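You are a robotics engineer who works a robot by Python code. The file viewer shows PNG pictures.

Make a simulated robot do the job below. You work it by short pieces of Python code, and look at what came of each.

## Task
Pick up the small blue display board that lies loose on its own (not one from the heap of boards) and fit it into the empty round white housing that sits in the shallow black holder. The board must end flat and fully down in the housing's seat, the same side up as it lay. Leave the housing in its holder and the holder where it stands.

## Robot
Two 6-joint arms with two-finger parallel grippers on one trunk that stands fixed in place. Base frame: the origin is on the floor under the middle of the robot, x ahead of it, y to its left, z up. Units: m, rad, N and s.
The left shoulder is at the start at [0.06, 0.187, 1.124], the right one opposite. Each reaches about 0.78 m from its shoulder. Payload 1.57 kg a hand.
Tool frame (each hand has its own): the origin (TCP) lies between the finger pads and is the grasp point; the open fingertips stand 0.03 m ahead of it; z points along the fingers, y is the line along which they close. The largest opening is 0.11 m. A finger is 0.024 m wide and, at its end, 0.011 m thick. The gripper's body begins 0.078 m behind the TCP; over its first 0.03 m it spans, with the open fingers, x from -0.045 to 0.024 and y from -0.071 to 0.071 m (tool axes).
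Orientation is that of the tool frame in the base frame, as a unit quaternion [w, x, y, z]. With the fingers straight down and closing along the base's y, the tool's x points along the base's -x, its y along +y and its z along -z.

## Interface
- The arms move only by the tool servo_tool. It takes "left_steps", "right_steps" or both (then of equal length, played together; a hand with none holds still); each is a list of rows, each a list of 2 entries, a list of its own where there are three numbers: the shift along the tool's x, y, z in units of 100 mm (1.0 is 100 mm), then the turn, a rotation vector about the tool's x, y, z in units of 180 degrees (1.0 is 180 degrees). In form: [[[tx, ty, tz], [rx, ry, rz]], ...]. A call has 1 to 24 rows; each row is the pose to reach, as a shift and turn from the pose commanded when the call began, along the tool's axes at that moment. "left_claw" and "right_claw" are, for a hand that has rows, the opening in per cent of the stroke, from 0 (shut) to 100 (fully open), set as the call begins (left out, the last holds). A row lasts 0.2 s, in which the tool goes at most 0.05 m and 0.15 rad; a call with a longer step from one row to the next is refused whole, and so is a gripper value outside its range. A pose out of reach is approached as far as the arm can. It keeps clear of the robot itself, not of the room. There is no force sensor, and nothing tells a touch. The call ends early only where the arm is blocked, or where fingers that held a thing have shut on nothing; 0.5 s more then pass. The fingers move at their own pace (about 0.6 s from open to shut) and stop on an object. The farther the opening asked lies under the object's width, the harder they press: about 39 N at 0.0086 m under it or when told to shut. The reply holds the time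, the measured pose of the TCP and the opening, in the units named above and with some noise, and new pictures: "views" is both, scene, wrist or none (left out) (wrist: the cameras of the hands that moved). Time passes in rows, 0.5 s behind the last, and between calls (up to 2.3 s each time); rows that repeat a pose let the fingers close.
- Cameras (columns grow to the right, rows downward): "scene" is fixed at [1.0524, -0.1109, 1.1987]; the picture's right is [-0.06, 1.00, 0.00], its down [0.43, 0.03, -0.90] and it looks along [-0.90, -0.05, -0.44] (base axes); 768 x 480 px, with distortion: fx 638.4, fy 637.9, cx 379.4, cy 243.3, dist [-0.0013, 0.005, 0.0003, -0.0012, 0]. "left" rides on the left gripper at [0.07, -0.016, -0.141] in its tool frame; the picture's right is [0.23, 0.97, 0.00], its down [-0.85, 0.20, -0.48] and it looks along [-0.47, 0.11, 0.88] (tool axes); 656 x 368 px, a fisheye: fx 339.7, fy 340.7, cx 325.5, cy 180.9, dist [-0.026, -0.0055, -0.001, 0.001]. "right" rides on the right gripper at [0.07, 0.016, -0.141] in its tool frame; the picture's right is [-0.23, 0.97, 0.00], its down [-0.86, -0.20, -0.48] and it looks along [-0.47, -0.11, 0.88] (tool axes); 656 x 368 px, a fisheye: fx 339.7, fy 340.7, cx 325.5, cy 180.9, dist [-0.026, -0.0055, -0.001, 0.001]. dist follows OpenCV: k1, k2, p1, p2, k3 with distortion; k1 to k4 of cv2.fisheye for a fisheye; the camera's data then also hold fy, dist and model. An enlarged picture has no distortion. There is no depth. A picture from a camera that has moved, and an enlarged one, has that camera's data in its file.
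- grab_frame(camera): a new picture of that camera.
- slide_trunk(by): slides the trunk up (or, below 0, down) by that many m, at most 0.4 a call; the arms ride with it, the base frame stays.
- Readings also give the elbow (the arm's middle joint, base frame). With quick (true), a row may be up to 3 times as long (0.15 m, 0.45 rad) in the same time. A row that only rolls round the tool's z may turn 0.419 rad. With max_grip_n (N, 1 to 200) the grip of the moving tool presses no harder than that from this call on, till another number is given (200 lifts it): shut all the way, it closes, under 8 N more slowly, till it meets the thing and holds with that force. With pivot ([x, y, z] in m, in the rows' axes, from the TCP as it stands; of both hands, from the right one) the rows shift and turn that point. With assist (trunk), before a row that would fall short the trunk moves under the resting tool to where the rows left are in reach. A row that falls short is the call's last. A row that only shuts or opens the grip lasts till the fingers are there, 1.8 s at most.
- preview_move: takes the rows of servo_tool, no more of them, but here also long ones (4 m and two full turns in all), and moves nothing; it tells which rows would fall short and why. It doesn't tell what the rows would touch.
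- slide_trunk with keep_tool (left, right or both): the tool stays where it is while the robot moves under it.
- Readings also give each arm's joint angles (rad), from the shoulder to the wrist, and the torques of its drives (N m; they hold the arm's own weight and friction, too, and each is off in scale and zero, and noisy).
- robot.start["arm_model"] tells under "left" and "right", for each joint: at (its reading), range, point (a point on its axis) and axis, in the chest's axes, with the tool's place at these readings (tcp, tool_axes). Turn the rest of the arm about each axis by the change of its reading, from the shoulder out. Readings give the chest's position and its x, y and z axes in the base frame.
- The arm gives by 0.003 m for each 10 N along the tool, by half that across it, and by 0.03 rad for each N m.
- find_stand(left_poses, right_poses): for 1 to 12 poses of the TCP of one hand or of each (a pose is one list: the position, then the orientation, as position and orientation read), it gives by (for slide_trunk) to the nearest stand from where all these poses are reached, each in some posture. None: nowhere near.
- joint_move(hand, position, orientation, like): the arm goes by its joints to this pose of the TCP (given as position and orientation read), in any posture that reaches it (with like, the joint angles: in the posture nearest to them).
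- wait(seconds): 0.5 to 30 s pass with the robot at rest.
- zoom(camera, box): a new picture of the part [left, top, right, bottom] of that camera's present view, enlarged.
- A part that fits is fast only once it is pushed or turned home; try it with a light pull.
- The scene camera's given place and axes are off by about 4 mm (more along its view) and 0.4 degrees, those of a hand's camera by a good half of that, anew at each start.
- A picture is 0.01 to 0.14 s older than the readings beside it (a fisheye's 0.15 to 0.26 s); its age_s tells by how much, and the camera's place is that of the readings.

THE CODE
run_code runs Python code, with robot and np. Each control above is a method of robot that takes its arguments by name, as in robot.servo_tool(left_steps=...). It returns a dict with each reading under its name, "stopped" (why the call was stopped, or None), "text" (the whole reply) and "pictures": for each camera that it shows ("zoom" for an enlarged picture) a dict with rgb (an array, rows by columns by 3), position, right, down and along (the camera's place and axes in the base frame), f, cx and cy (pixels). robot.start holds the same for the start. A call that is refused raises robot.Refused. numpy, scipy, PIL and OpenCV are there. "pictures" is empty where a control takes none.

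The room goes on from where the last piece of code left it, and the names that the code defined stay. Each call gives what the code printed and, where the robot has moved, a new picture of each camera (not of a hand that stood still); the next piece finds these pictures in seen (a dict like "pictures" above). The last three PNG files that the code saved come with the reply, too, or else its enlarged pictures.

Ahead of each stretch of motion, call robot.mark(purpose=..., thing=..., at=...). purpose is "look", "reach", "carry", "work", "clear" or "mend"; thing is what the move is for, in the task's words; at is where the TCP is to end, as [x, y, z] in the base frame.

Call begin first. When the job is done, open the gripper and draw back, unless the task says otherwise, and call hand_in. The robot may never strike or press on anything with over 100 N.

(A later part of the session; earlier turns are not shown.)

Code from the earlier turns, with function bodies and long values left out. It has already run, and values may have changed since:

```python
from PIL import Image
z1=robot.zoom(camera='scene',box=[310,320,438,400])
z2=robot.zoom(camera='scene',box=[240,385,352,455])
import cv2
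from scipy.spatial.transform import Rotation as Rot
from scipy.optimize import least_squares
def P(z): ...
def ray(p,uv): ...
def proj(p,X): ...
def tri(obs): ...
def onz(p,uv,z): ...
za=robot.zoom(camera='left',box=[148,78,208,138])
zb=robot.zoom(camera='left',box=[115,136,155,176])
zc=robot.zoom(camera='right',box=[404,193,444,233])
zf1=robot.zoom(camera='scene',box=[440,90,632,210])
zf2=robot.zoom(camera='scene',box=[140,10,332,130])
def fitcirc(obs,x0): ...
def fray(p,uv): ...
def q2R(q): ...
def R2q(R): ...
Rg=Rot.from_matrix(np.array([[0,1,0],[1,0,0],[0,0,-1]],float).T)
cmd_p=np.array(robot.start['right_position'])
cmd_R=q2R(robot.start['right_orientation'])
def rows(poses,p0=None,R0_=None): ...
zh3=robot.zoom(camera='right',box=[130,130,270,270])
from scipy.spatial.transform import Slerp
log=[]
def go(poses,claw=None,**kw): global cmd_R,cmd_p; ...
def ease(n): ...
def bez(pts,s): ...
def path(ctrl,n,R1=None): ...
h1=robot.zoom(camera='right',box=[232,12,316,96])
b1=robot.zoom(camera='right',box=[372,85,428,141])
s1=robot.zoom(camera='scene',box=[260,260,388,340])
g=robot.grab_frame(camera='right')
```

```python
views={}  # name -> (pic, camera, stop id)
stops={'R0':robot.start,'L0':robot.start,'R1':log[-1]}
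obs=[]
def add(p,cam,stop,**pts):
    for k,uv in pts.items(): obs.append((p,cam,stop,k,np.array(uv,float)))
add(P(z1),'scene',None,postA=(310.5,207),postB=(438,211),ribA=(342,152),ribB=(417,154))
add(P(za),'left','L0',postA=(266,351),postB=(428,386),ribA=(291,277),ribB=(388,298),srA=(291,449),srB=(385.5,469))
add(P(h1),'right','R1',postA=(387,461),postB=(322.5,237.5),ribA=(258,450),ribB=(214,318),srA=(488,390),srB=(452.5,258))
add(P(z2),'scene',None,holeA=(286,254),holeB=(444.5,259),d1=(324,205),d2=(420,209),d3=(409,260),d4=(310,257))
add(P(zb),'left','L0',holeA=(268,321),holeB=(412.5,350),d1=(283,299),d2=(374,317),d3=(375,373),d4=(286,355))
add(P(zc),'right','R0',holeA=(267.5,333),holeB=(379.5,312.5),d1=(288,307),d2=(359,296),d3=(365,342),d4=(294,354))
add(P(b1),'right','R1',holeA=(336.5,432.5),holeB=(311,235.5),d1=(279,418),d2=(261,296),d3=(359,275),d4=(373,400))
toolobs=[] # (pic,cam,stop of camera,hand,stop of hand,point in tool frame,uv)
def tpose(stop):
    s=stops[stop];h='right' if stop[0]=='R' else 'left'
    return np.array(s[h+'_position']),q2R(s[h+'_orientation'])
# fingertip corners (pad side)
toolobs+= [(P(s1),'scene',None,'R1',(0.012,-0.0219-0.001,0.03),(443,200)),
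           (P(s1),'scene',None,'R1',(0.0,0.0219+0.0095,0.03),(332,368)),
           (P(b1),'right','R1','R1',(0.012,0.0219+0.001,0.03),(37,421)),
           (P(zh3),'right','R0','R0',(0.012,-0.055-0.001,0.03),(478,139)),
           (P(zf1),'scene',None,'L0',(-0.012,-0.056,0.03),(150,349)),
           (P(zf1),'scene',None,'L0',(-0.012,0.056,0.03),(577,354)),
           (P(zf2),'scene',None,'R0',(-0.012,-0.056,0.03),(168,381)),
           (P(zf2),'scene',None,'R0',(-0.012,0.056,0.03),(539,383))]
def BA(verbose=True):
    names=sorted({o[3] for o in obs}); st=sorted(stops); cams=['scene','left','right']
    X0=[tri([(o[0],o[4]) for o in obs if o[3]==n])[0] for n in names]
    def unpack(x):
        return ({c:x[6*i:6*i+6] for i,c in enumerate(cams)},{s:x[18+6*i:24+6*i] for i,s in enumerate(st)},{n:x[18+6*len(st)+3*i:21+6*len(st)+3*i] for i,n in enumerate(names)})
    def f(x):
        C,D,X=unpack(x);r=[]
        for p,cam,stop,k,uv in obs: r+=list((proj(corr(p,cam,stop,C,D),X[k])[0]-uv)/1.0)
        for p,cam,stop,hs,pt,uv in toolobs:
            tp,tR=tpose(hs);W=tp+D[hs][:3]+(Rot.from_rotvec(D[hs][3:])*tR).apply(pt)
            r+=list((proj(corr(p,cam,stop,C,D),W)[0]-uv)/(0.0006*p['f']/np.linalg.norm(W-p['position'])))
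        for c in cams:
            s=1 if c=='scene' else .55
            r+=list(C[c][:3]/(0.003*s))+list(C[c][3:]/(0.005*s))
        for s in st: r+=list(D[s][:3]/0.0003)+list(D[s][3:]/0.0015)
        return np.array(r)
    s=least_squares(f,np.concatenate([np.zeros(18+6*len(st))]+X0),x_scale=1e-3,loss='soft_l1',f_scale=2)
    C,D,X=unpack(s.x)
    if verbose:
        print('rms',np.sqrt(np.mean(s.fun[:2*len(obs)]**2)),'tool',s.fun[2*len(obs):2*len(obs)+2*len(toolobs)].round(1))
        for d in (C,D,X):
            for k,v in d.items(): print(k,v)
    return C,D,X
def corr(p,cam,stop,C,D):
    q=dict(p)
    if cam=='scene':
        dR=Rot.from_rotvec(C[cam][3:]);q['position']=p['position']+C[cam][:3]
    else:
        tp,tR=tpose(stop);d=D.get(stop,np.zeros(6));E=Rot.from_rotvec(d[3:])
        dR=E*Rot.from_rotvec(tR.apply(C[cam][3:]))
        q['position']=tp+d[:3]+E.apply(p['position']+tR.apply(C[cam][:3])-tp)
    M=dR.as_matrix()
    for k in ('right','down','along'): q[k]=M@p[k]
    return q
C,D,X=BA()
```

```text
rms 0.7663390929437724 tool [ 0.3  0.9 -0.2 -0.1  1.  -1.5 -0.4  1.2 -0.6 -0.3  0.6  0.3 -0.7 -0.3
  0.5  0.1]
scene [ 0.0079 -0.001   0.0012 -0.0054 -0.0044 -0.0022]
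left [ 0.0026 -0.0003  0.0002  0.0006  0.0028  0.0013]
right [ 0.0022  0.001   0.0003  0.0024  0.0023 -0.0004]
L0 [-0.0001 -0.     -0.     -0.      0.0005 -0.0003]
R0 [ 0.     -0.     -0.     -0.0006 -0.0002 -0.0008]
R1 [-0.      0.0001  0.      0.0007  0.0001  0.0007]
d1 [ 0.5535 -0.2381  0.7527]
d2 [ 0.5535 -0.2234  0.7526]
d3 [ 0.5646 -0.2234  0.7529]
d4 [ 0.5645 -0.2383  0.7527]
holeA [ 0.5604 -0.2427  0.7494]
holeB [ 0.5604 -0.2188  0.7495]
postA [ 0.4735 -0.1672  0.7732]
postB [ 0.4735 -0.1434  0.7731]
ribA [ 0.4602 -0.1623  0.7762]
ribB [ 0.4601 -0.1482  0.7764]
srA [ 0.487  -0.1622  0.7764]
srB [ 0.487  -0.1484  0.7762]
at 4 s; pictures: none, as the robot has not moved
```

```python
robot.mark(purpose='reach',thing='small blue display board',at=[0.5604,-0.2307,0.779])
Rc=Rot.from_rotvec([0,0.004,0.001])*Rg
r=go(path([[0.553,-0.228,0.85],[0.5602,-0.2310,0.797]],8,Rc),claw=33)
stops['R2']=r
b2=robot.zoom(camera='right',box=[280,95,380,195])
s2=robot.zoom(camera='scene',box=[230,365,358,445])
```

```text
stopped None t 6.5 cmd [ 0.5602 -0.231   0.797 ] meas [0.5586, -0.2297, 0.7978] rot err [ 0.0014 -0.0042 -0.0028] open 0.0361
 q [0.082, 1.271, 0.0, 0.986, 0.002, 0.881, 1.489] tau [-0.07, -14.06, -0.11, -4.26, -0.01, 0.04, 0.08] chest [0.0022, -0.0007, 1.1236]
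at 7 s; pictures: scene, right, 031_zoom.png, 032_zoom.png
```

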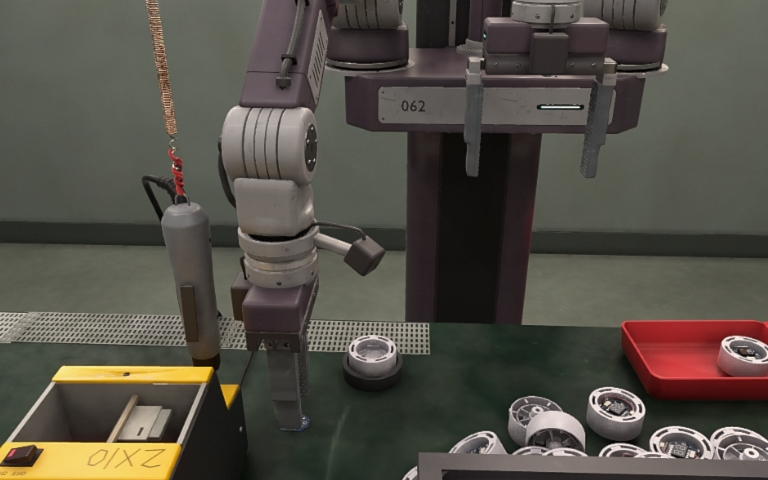

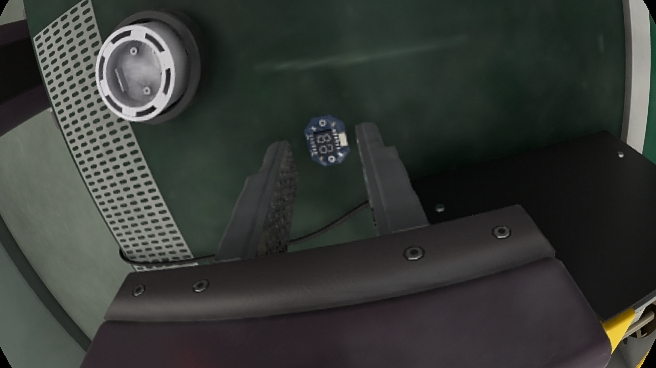

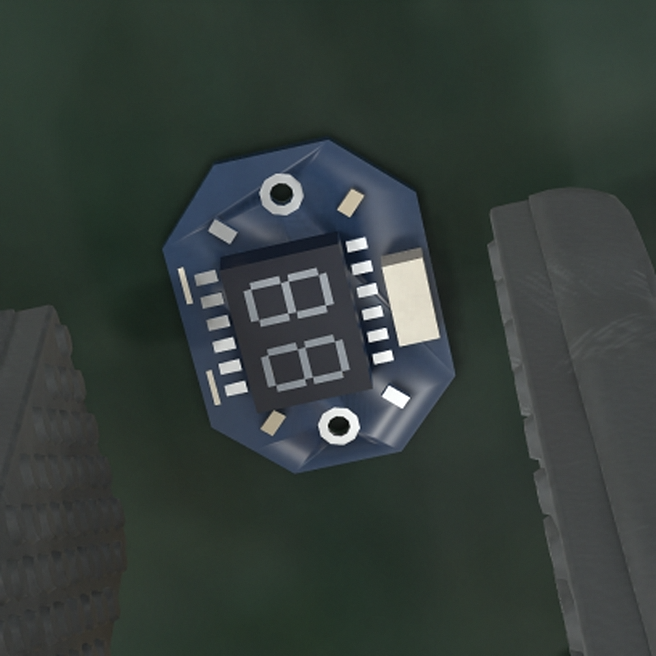

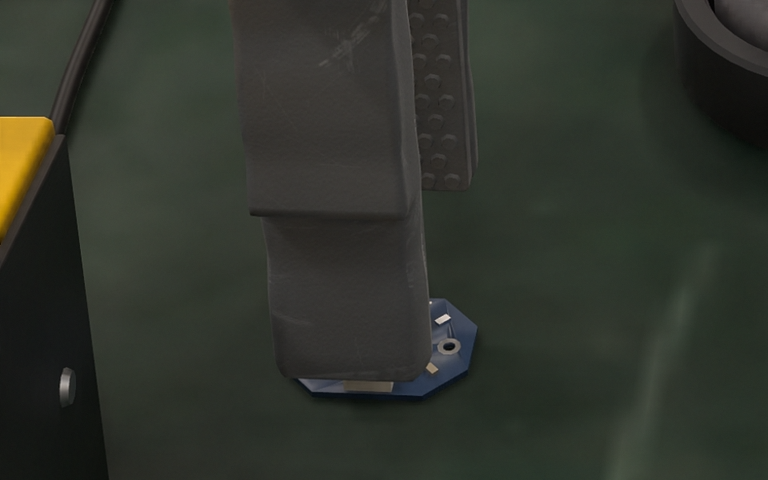

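```python
h2=robot.zoom(camera='right',box=[85,22,187,124])
add(P(b2),'right','R2',holeA=(339,425.5),holeB=(281.5,194),d1=(257,413),d2=(220,272),d3=(340,245),d4=(371,389))
add(P(b2),'right','R2',e1=(213,428),e2=(163,248),e3=(213,165),e4=(328,139),e5=(416,191),e6=(454,375),e7=(401,451),e8=(296,473))
add(P(b1),'right','R1',e1=(232,432),e2=(210,281),e3=(259,211),e4=(353,190),e5=(420,234),e6=(436,389),e7=(385,454),e8=(296,473))
add(P(z2),'scene',None,e1=(319,200),e2=(441,204),e3=(478,235),e4=(467,285),e5=(414,316),e6=(287,311),e7=(252,277),e8=(267,228))
toolobs+=[(P(s2),'scene',None,'R2',(0.012,-0.0181-0.001,0.03),(470,191)),
           (P(s2),'scene',None,'R2',(0.0,0.0181+0.0095,0.03),(352,380)),
           (P(b2),'right','R2','R2',(0.012,0.0181+0.001,0.03),(490,207)),
           (P(b2),'right','R2','R2',(0.012,-0.0181-0.001,0.03),(51,304))]
C,D,X=BA()
tp,tR=tpose('R2')
print('board in tool',tR.inv().apply((X['holeA']+X['holeB'])/2-tp))
```

```text
rms 0.6917075643432046 tool [ 0.2  1.5 -0.3  0.6  1.8 -1.8  0.4  1.  -0.3 -0.1  1.3  0.5 -1.3 -0.1
  0.3  0.2 -0.2 -1.  -0.7 -2.1 -0.6 -0.4 -1.  -0.4]
scene [ 0.0066 -0.0013  0.0003 -0.0055 -0.0035 -0.0026]
left [ 0.0028 -0.0004  0.      0.0007  0.0024  0.0009]
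right [ 0.0022  0.0002  0.0002  0.0008  0.0018 -0.0005]
L0 [-0.0001 -0.0001  0.     -0.0002  0.0004 -0.0002]
R0 [-0.      0.0001 -0.     -0.0004 -0.     -0.0006]
R1 [ 0.0001  0.0001  0.0002  0.0005 -0.0001  0.0011]
R2 [ 0.      0.     -0.0002 -0.0002 -0.0002 -0.0005]
d1 [ 0.5532 -0.238   0.7535]
d2 [ 0.5532 -0.2234  0.7535]
d3 [ 0.5644 -0.2233  0.7537]
d4 [ 0.5642 -0.2381  0.7535]
e1 [ 0.5482 -0.2399  0.7502]
e2 [ 0.5483 -0.2212  0.7503]
e3 [ 0.5547 -0.2146  0.7503]
e4 [ 0.5654 -0.2146  0.7502]
e5 [ 0.5721 -0.2213  0.7501]
e6 [ 0.572  -0.24    0.7501]
e7 [ 0.5654 -0.2466  0.7502]
e8 [ 0.5549 -0.2465  0.7503]
holeA [ 0.5601 -0.2426  0.7502]
holeB [ 0.5601 -0.2187  0.7503]
postA [ 0.4733 -0.1673  0.7738]
postB [ 0.4733 -0.1435  0.7738]
ribA [ 0.4601 -0.1624  0.7769]
ribB [ 0.4599 -0.1483  0.777 ]
srA [ 0.4868 -0.1622  0.7771]
srB [ 0.4868 -0.1484  0.7769]
board in tool [-0.001   0.0013  0.0476]
at 7 s; pictures: 034_zoom.png
```

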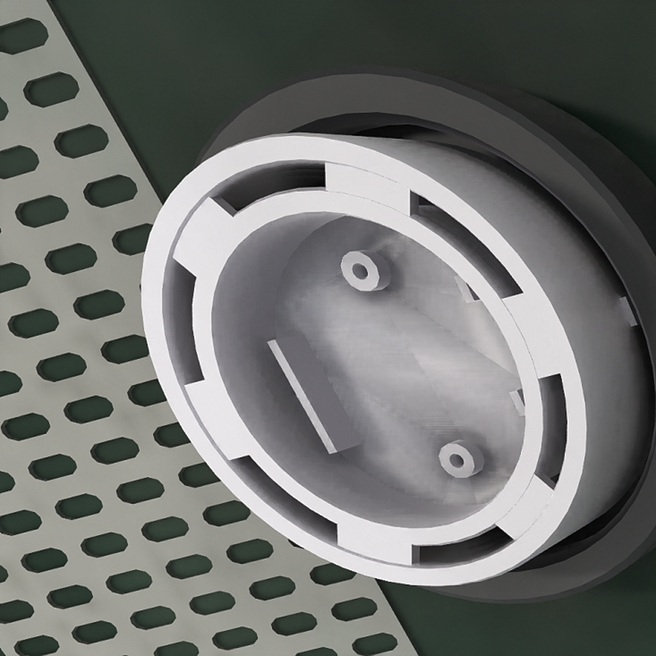

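```python
add(P(h2),'right','R2',postA=(457,461),postB=(360,271),ribA=(333,452),ribB=(271,340))
robot.mark(purpose='reach',thing='small blue display board',at=[0.5601,-0.2306,0.779])
r=go(path([[0.5615,-0.2319,0.785],[0.5615,-0.2319,0.7775]],5))
stops['R3']=r
b3=robot.zoom(camera='right',box=[280,105,380,205])
s3=robot.zoom(camera='scene',box=[230,380,358,460])
```

```text
stopped None t 7.9 cmd [ 0.5615 -0.2319  0.7775] meas [0.562, -0.2304, 0.7798] rot err [ 0.      0.     -0.0014] open 0.0361
 q [0.086, 1.337, 0.0, 0.918, 0.002, 0.885, 1.487] tau [0.1, -13.46, -0.27, -3.72, -0.05, 0.31, 0.1] chest [0.002, -0.0006, 1.1236]
at 8 s; pictures: scene, right, 036_zoom.png, 037_zoom.png
```

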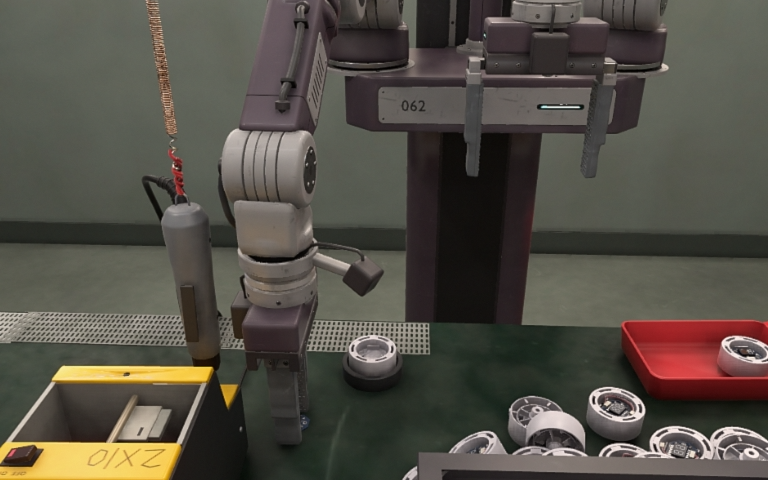

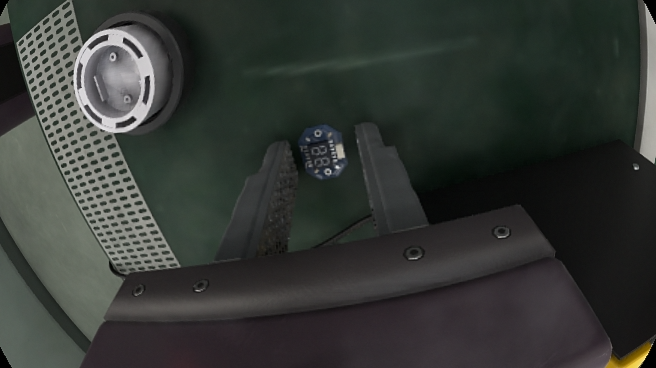

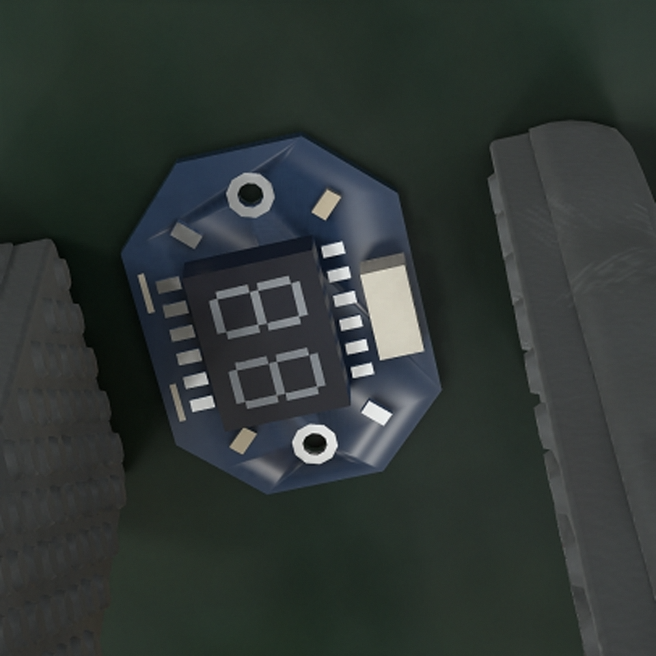

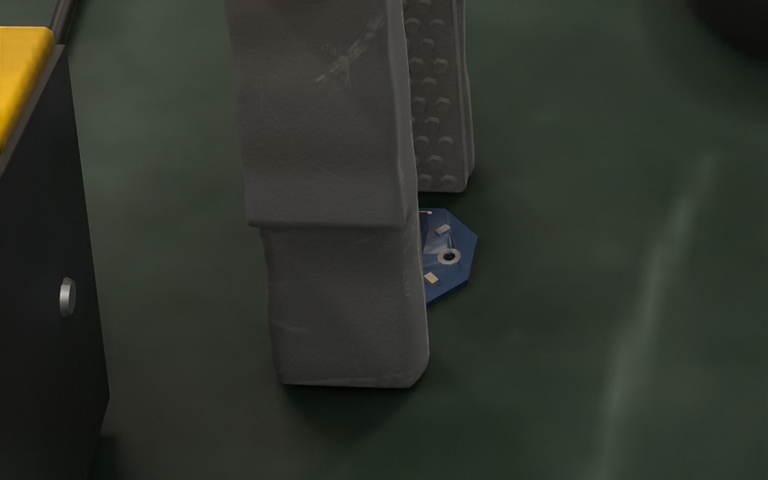

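```python
robot.mark(purpose='reach',thing='small blue display board',at=[0.5605,-0.2306,0.7798])
r=go([(np.array([0.5607,-0.2319,0.7777]),cmd_R)],claw=0,max_grip_n=12)
stops['R4']=r
b4=robot.zoom(camera='right',box=[280,105,380,205])
s4=robot.zoom(camera='scene',box=[230,380,358,460])
```

```text
stopped None t 9.1 cmd [ 0.5607 -0.2319  0.7777] meas [0.5606, -0.2297, 0.7805] rot err [0. 0. 0.] open 0.023
 q [0.086, 1.333, 0.0, 0.929, 0.0, 0.878, 1.487] tau [0.79, -13.44, -0.1, -3.17, -0.12, 0.02, 0.06] chest [0.0018, -0.0004, 1.1236]
at 9 s; pictures: scene, right, 040_zoom.png, 041_zoom.png
```

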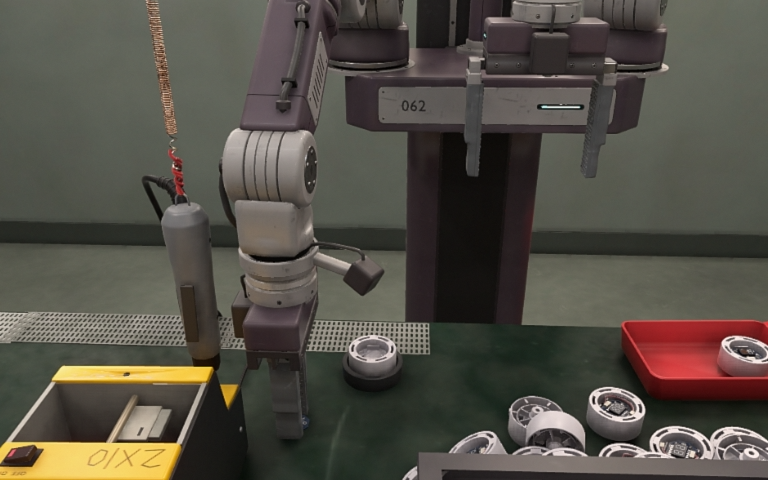

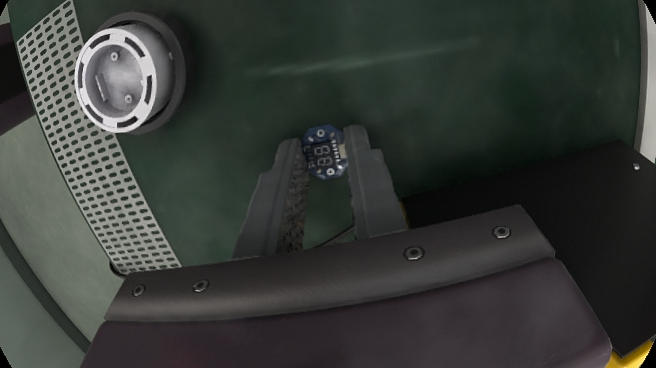

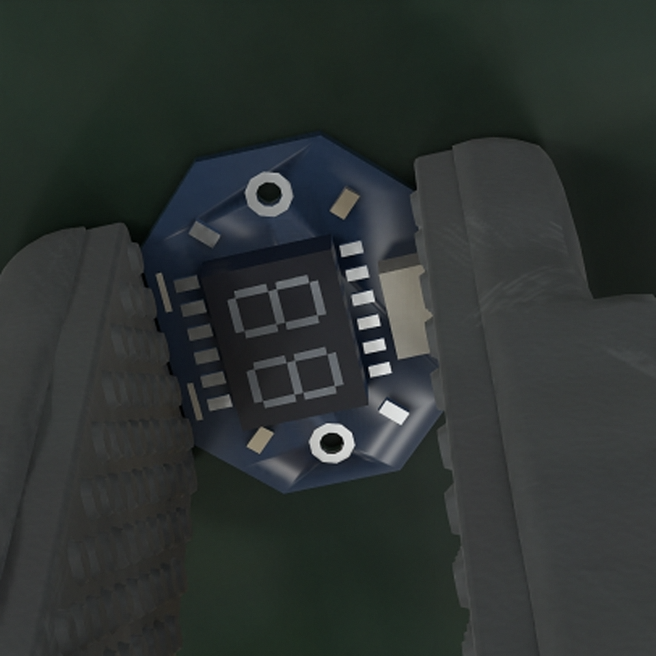

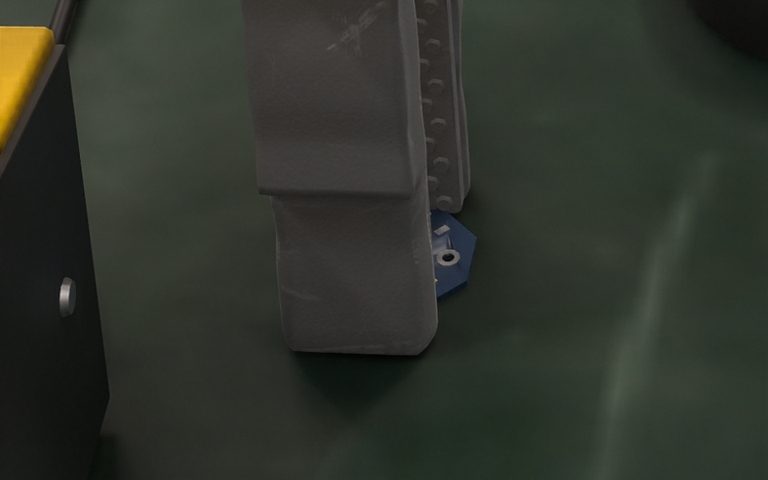

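```python
robot.mark(purpose='carry',thing='small blue display board',at=[0.4734,-0.1548,0.814])
r=go(path([[0.5607,-0.2319,0.845],[0.485,-0.166,0.865],[0.4734,-0.1555,0.823]],14))
stops['R5']=r
b5=robot.zoom(camera='right',box=[265,85,385,205])
s5=robot.zoom(camera='scene',box=[310,305,438,385])
```

```text
stopped None t 12.3 cmd [ 0.4734 -0.1555  0.823 ] meas [0.472, -0.1536, 0.8247] rot err [ 0.      0.     -0.0014] open 0.023
 q [-0.082, 0.944, 0.0, 1.639, 0.0, 0.557, 1.655] tau [0.28, -11.96, -0.05, -3.5, 0.1, 0.1, 0.01] chest [0.002, -0.0004, 1.1236]
at 12 s; pictures: scene, right, 044_zoom.png, 045_zoom.png
```

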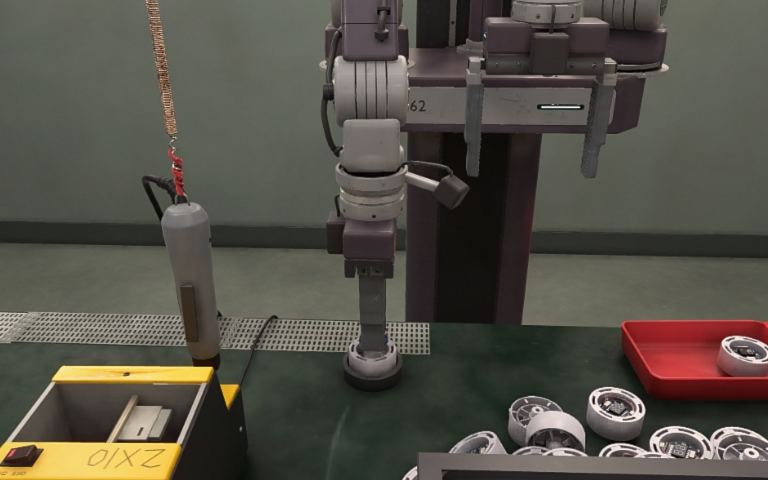

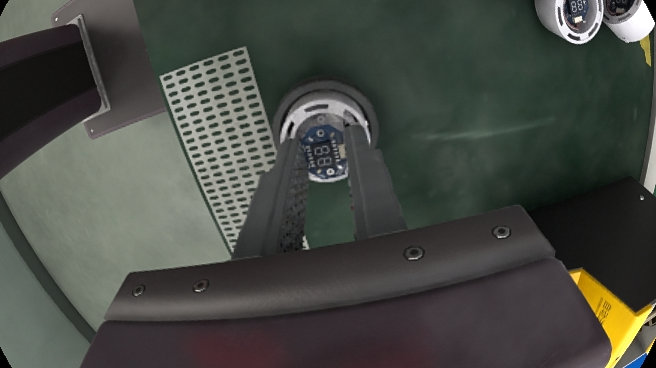

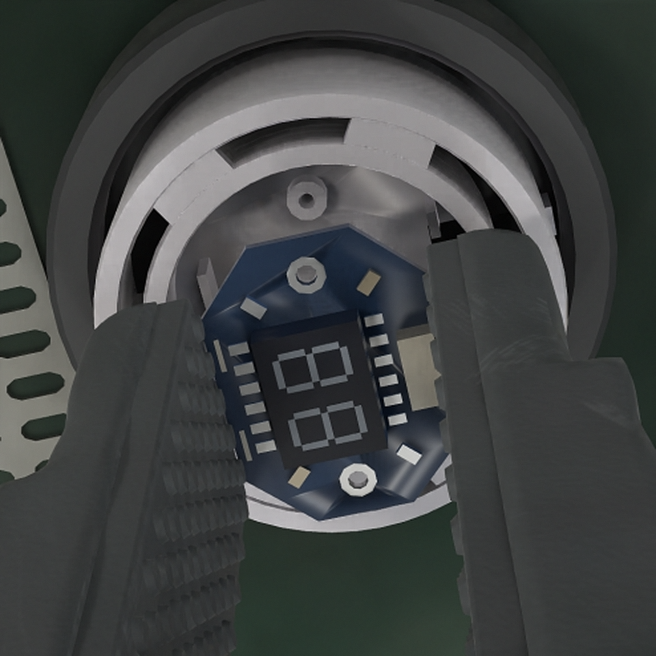

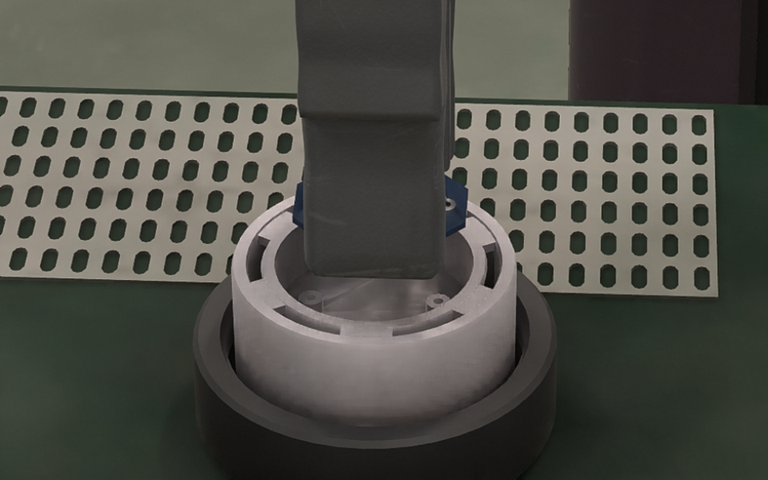

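```python
l5=robot.zoom(camera='left',box=[143,78,203,138])
def crop(p,uv,r=20,s=8):
    im=p['rgb'];M=np.array([[s,0,-(uv[0]-r)*s],[0,s,-(uv[1]-r)*s]],float)
    o=cv2.warpAffine(im,M,(2*r*s,2*r*s),flags=cv2.INTER_CUBIC)
    cv2.drawMarker(o,(r*s,r*s),(255,0,0),cv2.MARKER_CROSS,14,1);return o
def sheet(items,name,n=6,r=20,s=4):
    ims=[crop(p,uv,r,s) for p,uv in items]
    while len(ims)%n: ims.append(np.zeros_like(ims[0]))
    Image.fromarray(np.vstack([np.hstack(ims[i:i+n]) for i in range(0,len(ims),n)])).save(name)
kp={'h1':dict(k1=(215,156),k2=(348,118),k3=(343,147),k4=(438,148),k5=(432,177),k6=(152,222)),
    'h2':dict(k1=(211,196),k2=(325,162),k3=(326,190),k4=(411,189),k5=(411,216),k6=(174,260)),
    'b5':dict(k1=(216,149),k2=(349,117),k3=(344,145),k4=(436,144),k5=(428,169),k6=(153,208)),
    'za':dict(k1=(479,371),k2=(482,461),k3=(464,449),k6=(447,309))}
Z=dict(h1=h1,h2=h2,b5=b5,za=za)
sheet([(P(Z[k]),uv) for k in kp for uv in kp[k].values()]+[(P(b5),(306.5,199.5)),(P(b5),(306.5,274.5)),(P(b5),(358,480)),(P(s5),(449,204)),(P(s5),(438,301)),(P(s5),(310.5,297))],'sheet.png',r=24)
Image.fromarray(P(l5)['rgb']).save('l5.png')
```

```text
at 12 s; pictures: sheet.png, l5.png
```

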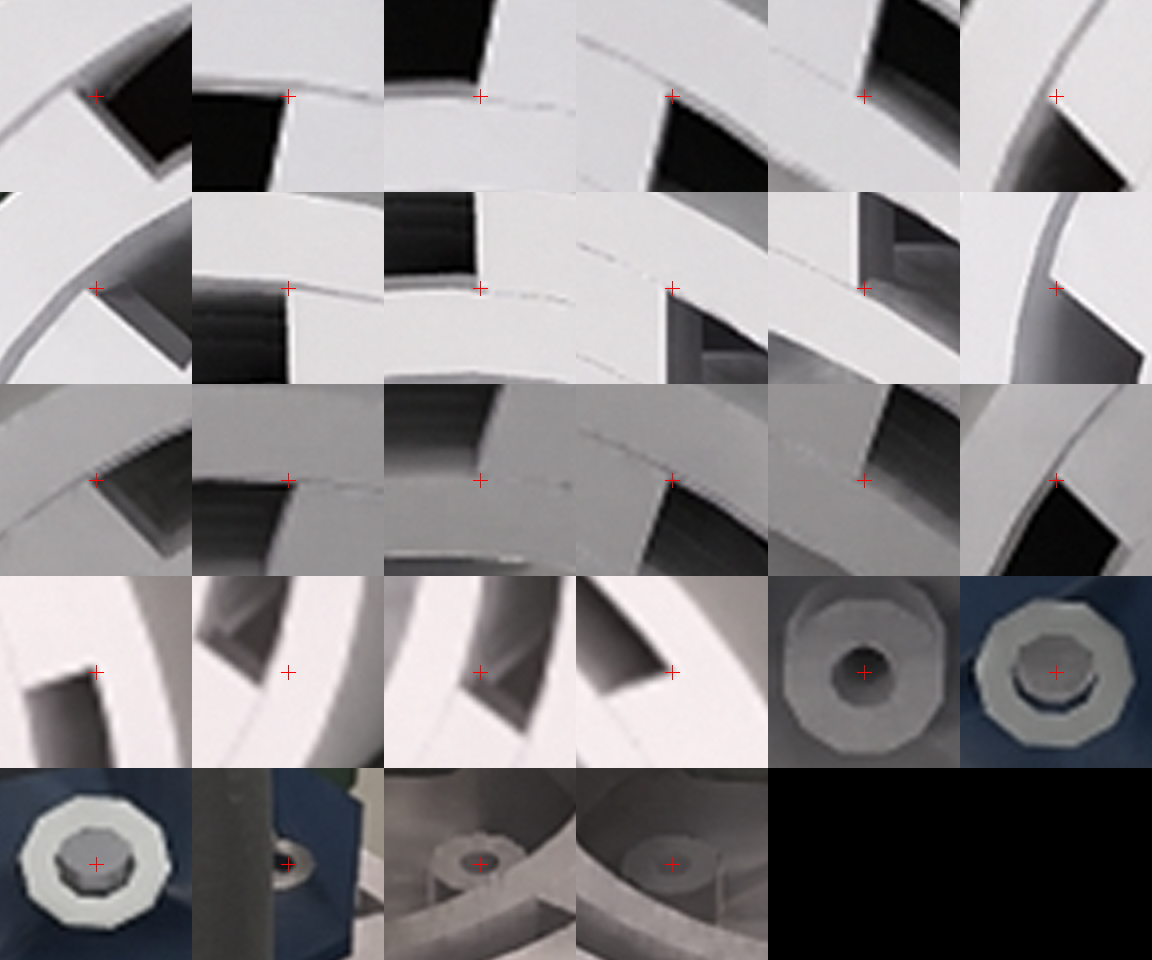

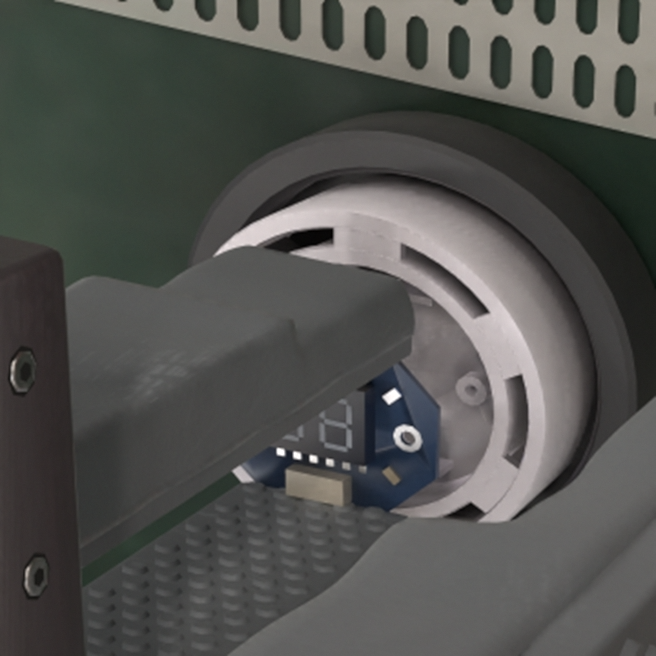

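```python
stops['L5']=stops['R5']
add(P(h1),'right','R1',k1=(210,154),k2=(347.5,118),k3=(342.5,147),k4=(437,147.5),k5=(431,176),k6=(150,223))
add(P(h2),'right','R2',k1=(208,196),k2=(325,163),k3=(325.5,190),k4=(410,189),k5=(410,215),k6=(172.5,257))
add(P(b5),'right','R5',k1=(214.5,149),k2=(351,118),k3=(343,145),k4=(435.5,143.5),k5=(427.5,169),k6=(153,207.5),postB=(306.5,200.5),hB=(306.3,274.5),hA=(358,479.5),g1=(368.5,283),g2=(254,308))
add(P(s5),'scene',None,hB=(448,204),postB=(438,300.7))
add(P(l5),'left','L5',hB=(407,438),postB=(471,389),g1=(391,475),g2=(392,397),k1=(521,375))
add(P(b3),'right','R3',holeA=(314.5,443),holeB=(250,194.5))
obs=[o for o in obs if o[3]!='hA']
C,D,X=BA()
pb=corr(P(b5),'right','R5',C,D)
hA=onz(pb,(358,479.5),X['hB'][2]);print('hA',hA,'len',np.linalg.norm(hA-X['hB']))
print('offset B',X['hB']-X['postB'],'A',hA-X['postA'])
tp,tR=tpose('R5');print('in tool',tR.inv().apply((hA+X['hB'])/2-tp))
```

```text
rms 0.9634849864203574 tool [ 0.4  1.  -0.1  0.1  1.6 -1.6  0.3  1.1 -0.1  0.4  1.4  0.7 -1.4 -0.1
  0.2  0.3 -0.5 -1.  -0.8 -2.1 -0.8 -0.1 -1.2 -0.2]
scene [ 0.0064 -0.0015  0.0017 -0.005  -0.0052 -0.0029]
left [ 0.0042 -0.     -0.0006  0.0016  0.0007  0.0016]
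right [ 0.0025  0.0006  0.0001  0.0021  0.001  -0.0009]
L0 [-0.0002  0.0001  0.      0.0018  0.0004  0.0001]
L5 [-0.     -0.0004  0.0001 -0.0029 -0.0004 -0.0005]
R0 [-0.0001  0.0001 -0.0001 -0.0004  0.0009 -0.0004]
R1 [-0.0003  0.0003  0.0005  0.0003  0.0003  0.0004]
R2 [-0.0004 -0.0001 -0.0006 -0.0004 -0.0002 -0.0002]
R3 [ 0.0003  0.0007 -0.0003  0.0004 -0.0002  0.    ]
R4 [ 0. -0. -0.  0.  0.  0.]
R5 [ 0.001  -0.0016  0.0002 -0.0012 -0.      0.0002]
d1 [ 0.5529 -0.238   0.7532]
d2 [ 0.5529 -0.2233  0.7532]
d3 [ 0.5641 -0.2233  0.7535]
d4 [ 0.5639 -0.2381  0.7533]
e1 [ 0.5479 -0.2399  0.7499]
e2 [ 0.548  -0.2212  0.75  ]
e3 [ 0.5544 -0.2145  0.75  ]
e4 [ 0.5651 -0.2146  0.7499]
e5 [ 0.5719 -0.2213  0.7498]
e6 [ 0.5717 -0.24    0.7498]
e7 [ 0.5651 -0.2466  0.75  ]
e8 [ 0.5546 -0.2465  0.75  ]
g1 [ 0.479  -0.1452  0.797 ]
g2 [ 0.4672 -0.1452  0.7971]
hB [ 0.4732 -0.1433  0.7959]
holeA [ 0.5598 -0.2426  0.75  ]
holeB [ 0.5599 -0.2186  0.75  ]
k1 [ 0.4654 -0.1327  0.782 ]
k2 [ 0.4802 -0.1328  0.7815]
k3 [ 0.4788 -0.1353  0.7818]
k4 [ 0.4883 -0.1375  0.7816]
k5 [ 0.4869 -0.1399  0.7817]
k6 [ 0.4573 -0.1374  0.7818]
postA [ 0.4728 -0.1671  0.7734]
postB [ 0.4728 -0.1432  0.7733]
ribA [ 0.4595 -0.1622  0.7765]
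ribB [ 0.4594 -0.148   0.7765]
srA [ 0.4864 -0.1621  0.7767]
srB [ 0.4864 -0.1482  0.7765]
hA [ 0.473  -0.1671  0.7959] len 0.023858590550749893
offset B [ 0.0004 -0.0001  0.0227] A [ 0.0002 -0.      0.0225]
in tool [-0.0016  0.0011  0.0288]
at 12 s; pictures: none, as the robot has not moved
```

```python
robot.mark(purpose='carry',thing='small blue display board',at=[0.472,-0.1536,0.813])
r=go(path([[0.4730,-0.1555,0.8115]],5))
stops['R6']=r;stops['L6']=r
b6=robot.zoom(camera='right',box=[265,85,385,205])
s6=robot.zoom(camera='scene',box=[310,305,438,385])
l6=robot.zoom(camera='left',box=[143,78,203,138])
```

```text
stopped None t 13.5 cmd [ 0.473  -0.1555  0.8115] meas [0.4724, -0.1545, 0.8131] rot err [ 0.      0.     -0.0014] open 0.023
 q [-0.082, 0.974, 0.0, 1.63, 0.0, 0.536, 1.655] tau [1.16, -11.57, -0.34, -2.35, -0.15, 0.05, -0.01] chest [0.0017, -0.0004, 1.1236]
at 14 s; pictures: scene, right, 049_zoom.png, 050_zoom.png, 051_zoom.png
```

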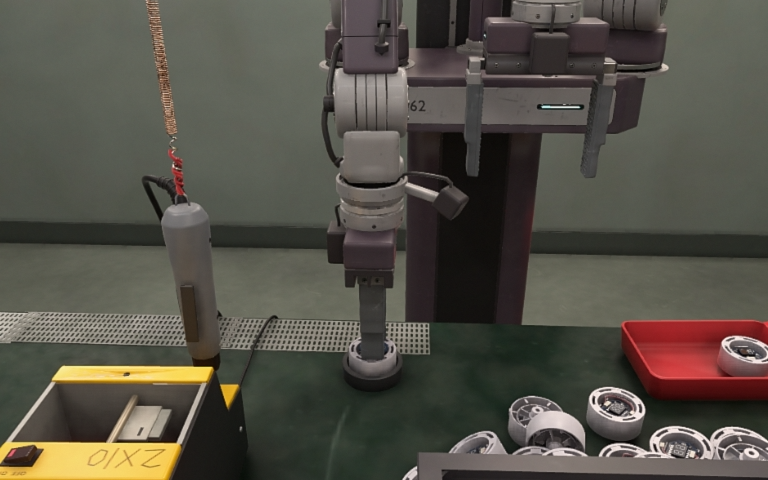

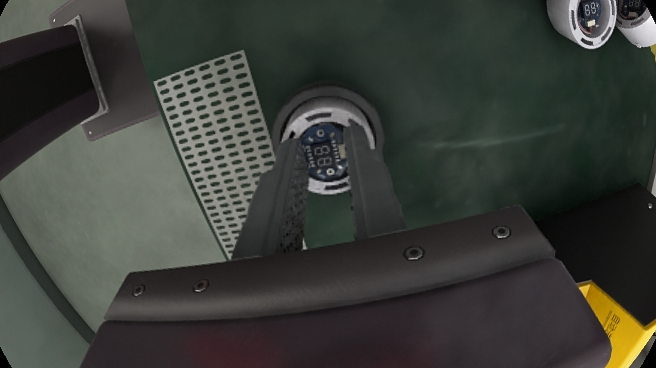

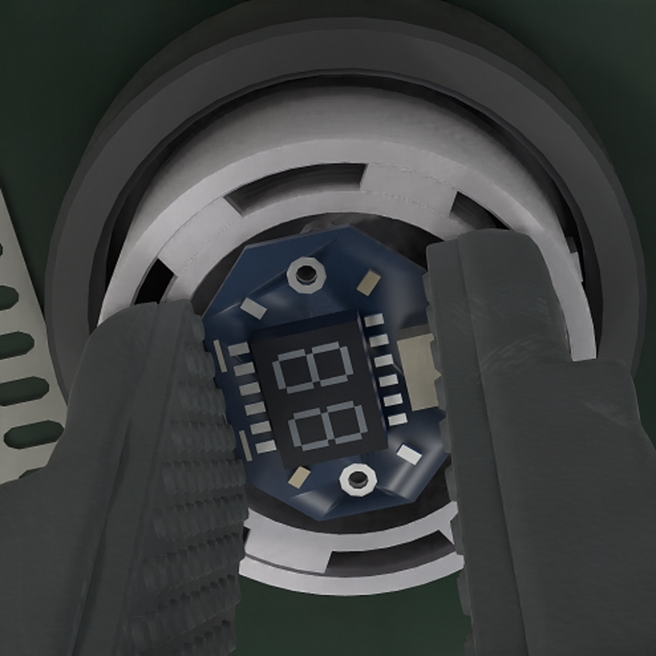

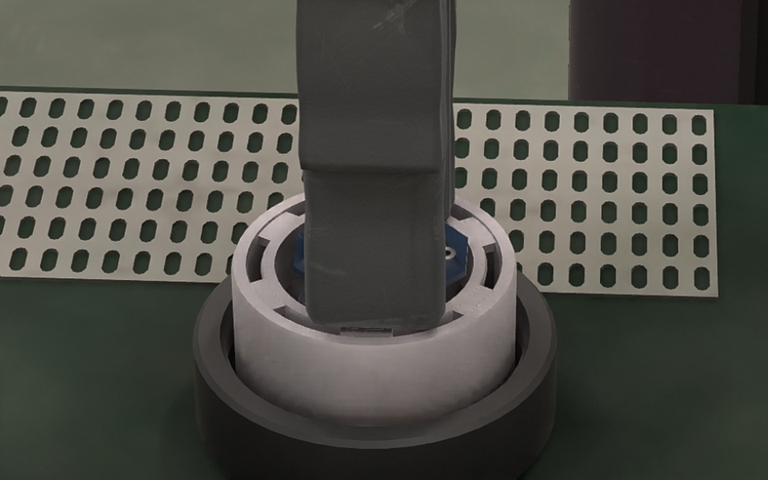

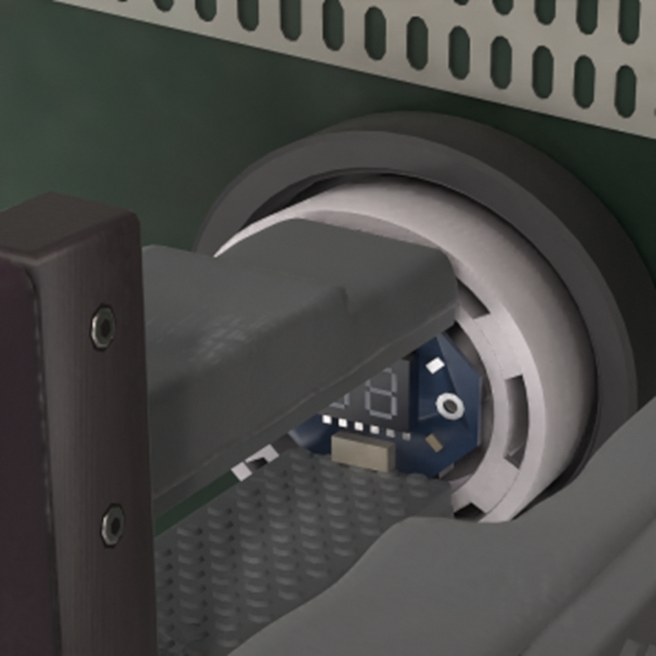

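```python
k6p=dict(k1=(223,196),k2=(367,164),k3=(359,192),k4=(457,191),k5=(449,218),k6=(158,257),iB=(306.3,274.5),j1=(368.5,283),j2=(254,308))
add(P(b6),'right','R6',**k6p)
add(P(s6),'scene',None,iB=(449,254))
pl6=dict(P(l6)); 
for k in ('position','right','down','along'): pl6[k]=P(l5)[k]
add(pl6,'left','L5',iB=(450,406),j1=(434,443),j2=(435,365.5))
sheet([(P(b6),uv) for uv in k6p.values()]+[(P(s6),(449,254)),(pl6,(450,406)),(pl6,(521,375)),(P(l5),(521,375))],'sheet.png',r=24)
C,D,X=BA(False)
pb=corr(P(b6),'right','R6',C,D)
iA=onz(pb,(358,479.5),X['iB'][2]);print('len',np.linalg.norm(iA-X['iB']))
print('offset B',X['iB']-X['postB'],'A',iA-X['postA'],'rim',X['k3'][2]-X['postB'][2], D['R6'])
```

```text
len 0.02388928698325501
offset B [-0.0009  0.0013  0.0103] A [-0.0011  0.0013  0.0102] rim 0.008507563219321335 [-0.0001  0.0012 -0.0002  0.0004  0.0004  0.0007]
at 14 s; pictures: sheet.png
```

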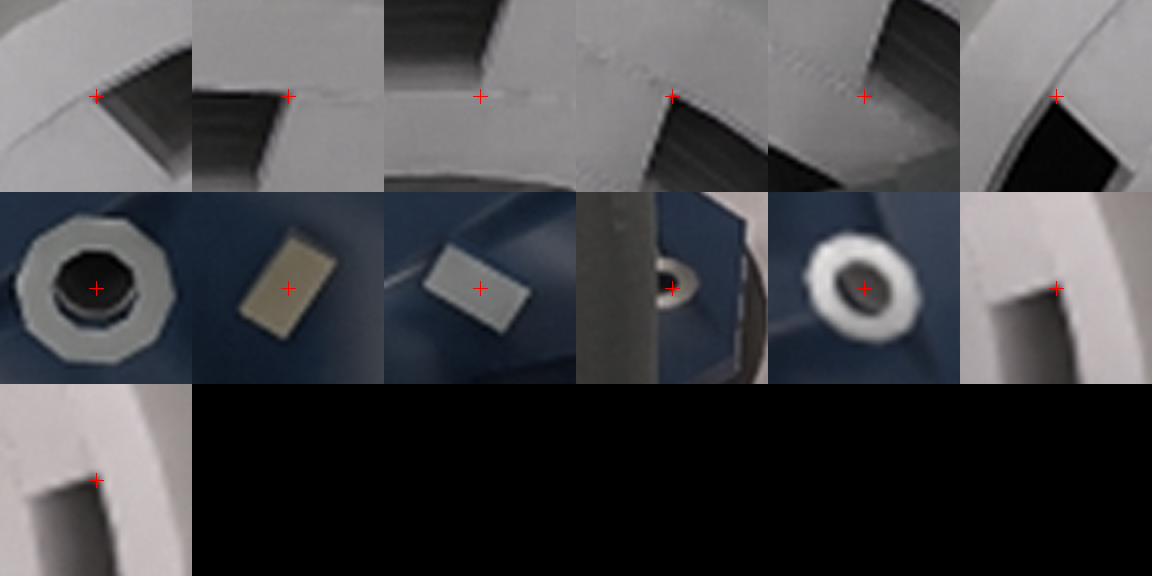

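```python
def resid():
    cur=None
    for p,cam,stop,k,uv in obs:
        e=proj(corr(p,cam,stop,C,D),X[k])[0]-uv
        if np.linalg.norm(e)>1.3: print(cam,stop,k,e.round(1))
resid()
for k in D: print(k,D[k])
for k in ('hB','iB','postB','postA','k1','k2','k3','k4','k5','k6'): print(k,X[k])
for z,s in ((b2,'R2'),(b3,'R3'),(b5,'R5'),(b6,'R6')):
    tp,tR=tpose(s);print(s,tp,tR.inv().apply(P(z)['position']-tp),tR.inv().apply(P(z)['along']),P(z)['f'],P(z)['cx'],P(z)['cy'],P(z)['age_s'])
b6b=robot.zoom(camera='right',box=[265,85,385,205])
print(np.abs(P(b6b)['rgb'].astype(float)-P(b6)['rgb']).mean(),P(b6b)['position'],P(b6)['position'])
```

```text
scene None d4 [-1.  -0.8]
left L0 d1 [-0.8 -1. ]
left L0 d2 [-2.1 -1.2]
left L0 d3 [0.5 1.4]
right R0 d1 [1.6 3.8]
right R0 d2 [0.  1.7]
right R0 d3 [-1.3 -1.1]
right R0 d4 [-0.2 -1.3]
right R1 d4 [-0.1 -1.8]
right R2 d2 [-0.3 -1.9]
right R2 e1 [-0.6 -1.2]
right R1 e1 [0.7 1.3]
right R1 k6 [ 1.2 -0.9]
right R5 k6 [-1.   0.8]
right R5 postB [-0.1  1.5]
right R5 hB [ 0.7 -1.2]
scene None hB [-9.5 -2.3]
scene None postB [1.1 0.8]
left L5 postB [-0.9  1.2]
scene None iB [-3.  -1.1]
L0 [-0.0002  0.      0.      0.0017  0.0004  0.0001]
L5 [-0.     -0.0004  0.0001 -0.0028 -0.0003 -0.0006]
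L6 [-0. -0. -0.  0. -0. -0.]
R0 [-0.0001  0.0001 -0.0001 -0.0005  0.0008 -0.0005]
R1 [-0.0001  0.0001  0.0005  0.0001  0.0002  0.0001]
R2 [-0.0004 -0.0002 -0.0003 -0.0005 -0.0003 -0.0001]
R3 [ 0.0003  0.0005 -0.0002  0.0003 -0.0002  0.    ]
R4 [ 0.  0. -0. -0.  0.  0.]
R5 [ 0.0012 -0.002   0.0002 -0.0014 -0.0002 -0.0001]
R6 [-0.0001  0.0012 -0.0002  0.0004  0.0004  0.0007]
hB [ 0.4734 -0.1434  0.7963]
iB [ 0.4721 -0.1421  0.784 ]
postB [ 0.4731 -0.1434  0.7737]
postA [ 0.4731 -0.1673  0.7739]
k1 [ 0.4657 -0.1329  0.7823]
k2 [ 0.4804 -0.133   0.782 ]
k3 [ 0.4791 -0.1355  0.7822]
k4 [ 0.4886 -0.1376  0.7821]
k5 [ 0.4872 -0.1401  0.7823]
k6 [ 0.4576 -0.1376  0.7822]
R2 [ 0.5586 -0.2297  0.7978] [ 0.0713  0.0176 -0.142 ] [-0.467  -0.11    0.8774] 2159.3 297.9 563.7 0.213
R3 [ 0.562  -0.2304  0.7798] [ 0.07    0.0159 -0.1426] [-0.4646 -0.1093  0.8788] 2172.0 297.8 499.2 0.231
R5 [ 0.472  -0.1536  0.8247] [ 0.0704  0.0166 -0.1412] [-0.4644 -0.1086  0.879 ] 1784.1 330.6 525.5 0.235
R6 [ 0.4724 -0.1545  0.8131] [ 0.0702  0.0164 -0.1417] [-0.4663 -0.1087  0.878 ] 1784.1 330.6 525.5 0.219
2.282949447253619 [ 0.4889 -0.0843  0.9548] [ 0.4889 -0.0843  0.9548]
at 14 s; pictures: 053_zoom.png
```

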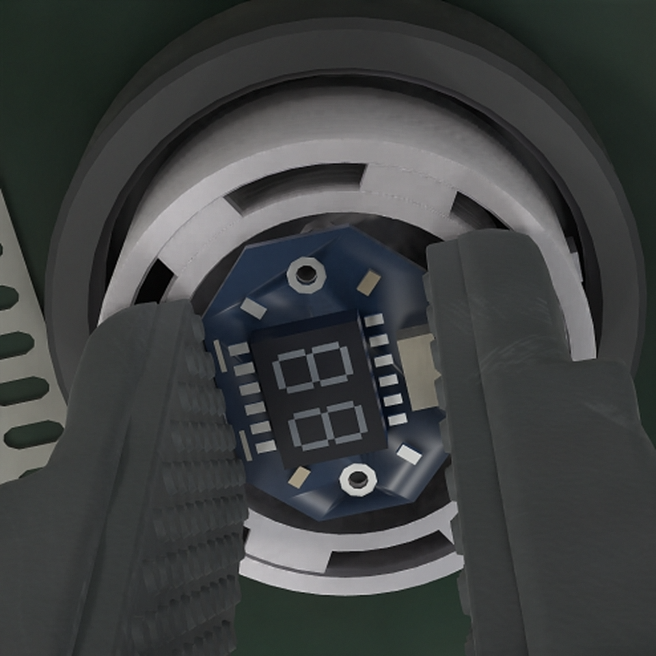

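```python
def rd(r): print('t',r['time'],'meas',r['right_position'],(q2R(r['right_orientation'])*Rg.inv()).as_rotvec(),r['right_opening'],r['right_joint angles'],r['right_joint torques'])
r=robot.wait(seconds=0.5);rd(r)
def track(p0,p1,uv,w=14,sr=45):
    a=cv2.cvtColor(p0['rgb'],cv2.COLOR_RGB2GRAY).astype(np.float32);b=cv2.cvtColor(p1['rgb'],cv2.COLOR_RGB2GRAY).astype(np.float32)
    t=cv2.getRectSubPix(a,(2*w+1,2*w+1),tuple(map(float,uv)));s=cv2.getRectSubPix(b,(2*(w+sr)+1,)*2,tuple(map(float,uv)))
    m=cv2.matchTemplate(s,t,cv2.TM_CCOEFF_NORMED);_,v,_,(i,j)=cv2.minMaxLoc(m)
    sub=lambda l,c,r_:0.5*(l-r_)/(l-2*c+r_)
    di=sub(*m[j,i-1:i+2]) if 0<i<2*sr else 0;dj=sub(*m[j-1:j+2,i]) if 0<j<2*sr else 0
    return np.array(uv)+[i+di-sr,j+dj-sr],round(v,2)
def snap():
    b=P(robot.zoom(camera='right',box=[265,85,385,205]));s=P(robot.zoom(camera='scene',box=[310,305,438,385]));l=dict(P(robot.zoom(camera='left',box=[143,78,203,138])))
    for k in ('position','right','down','along'): l[k]=P(l5)[k]
    return b,s,l
b7,s7,l7=snap()
for k,uv in k6p.items(): t,v=track(P(b6),b7,uv);print(k,t-uv,v)
for a,b,uv in [(P(s6),s7,(455,254)),(pl6,l7,(450,406)),(pl6,l7,(521,375)),(P(s6),s7,(340,332))]: t,v=track(a,b,uv);print(t-uv,v)
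```

```text
t 14.0 meas [0.4724, -0.1545, 0.8131] [ 0.      0.     -0.0014] 0.023 [-0.082, 0.974, 0.0, 1.63, 0.002, 0.536, 1.653] [0.78, -11.36, -0.26, -2.61, -0.12, 0.18, 0.05]
k1 [-0.0664  2.0137] 0.99
k2 [0.0053 2.0294] 0.99
k3 [-0.1048  2.1781] 0.99
k4 [-0.0354  1.933 ] 1.0
k5 [-0.073   1.6061] 0.99
k6 [-0.1809  2.1896] 1.0
iB [0.0356 0.0368] 1.0
j1 [0.0008 0.0381] 1.0
j2 [-0.0036  0.0425] 1.0
[ 0.0288 -0.0229] 0.99
[ 1.2768 -0.7295] 0.98
[-1.6924 -0.4489] 0.99
[ 0.1337 -0.0306] 1.0
at 14 s; pictures: scene, 055_zoom.png, 056_zoom.png, 057_zoom.png
```

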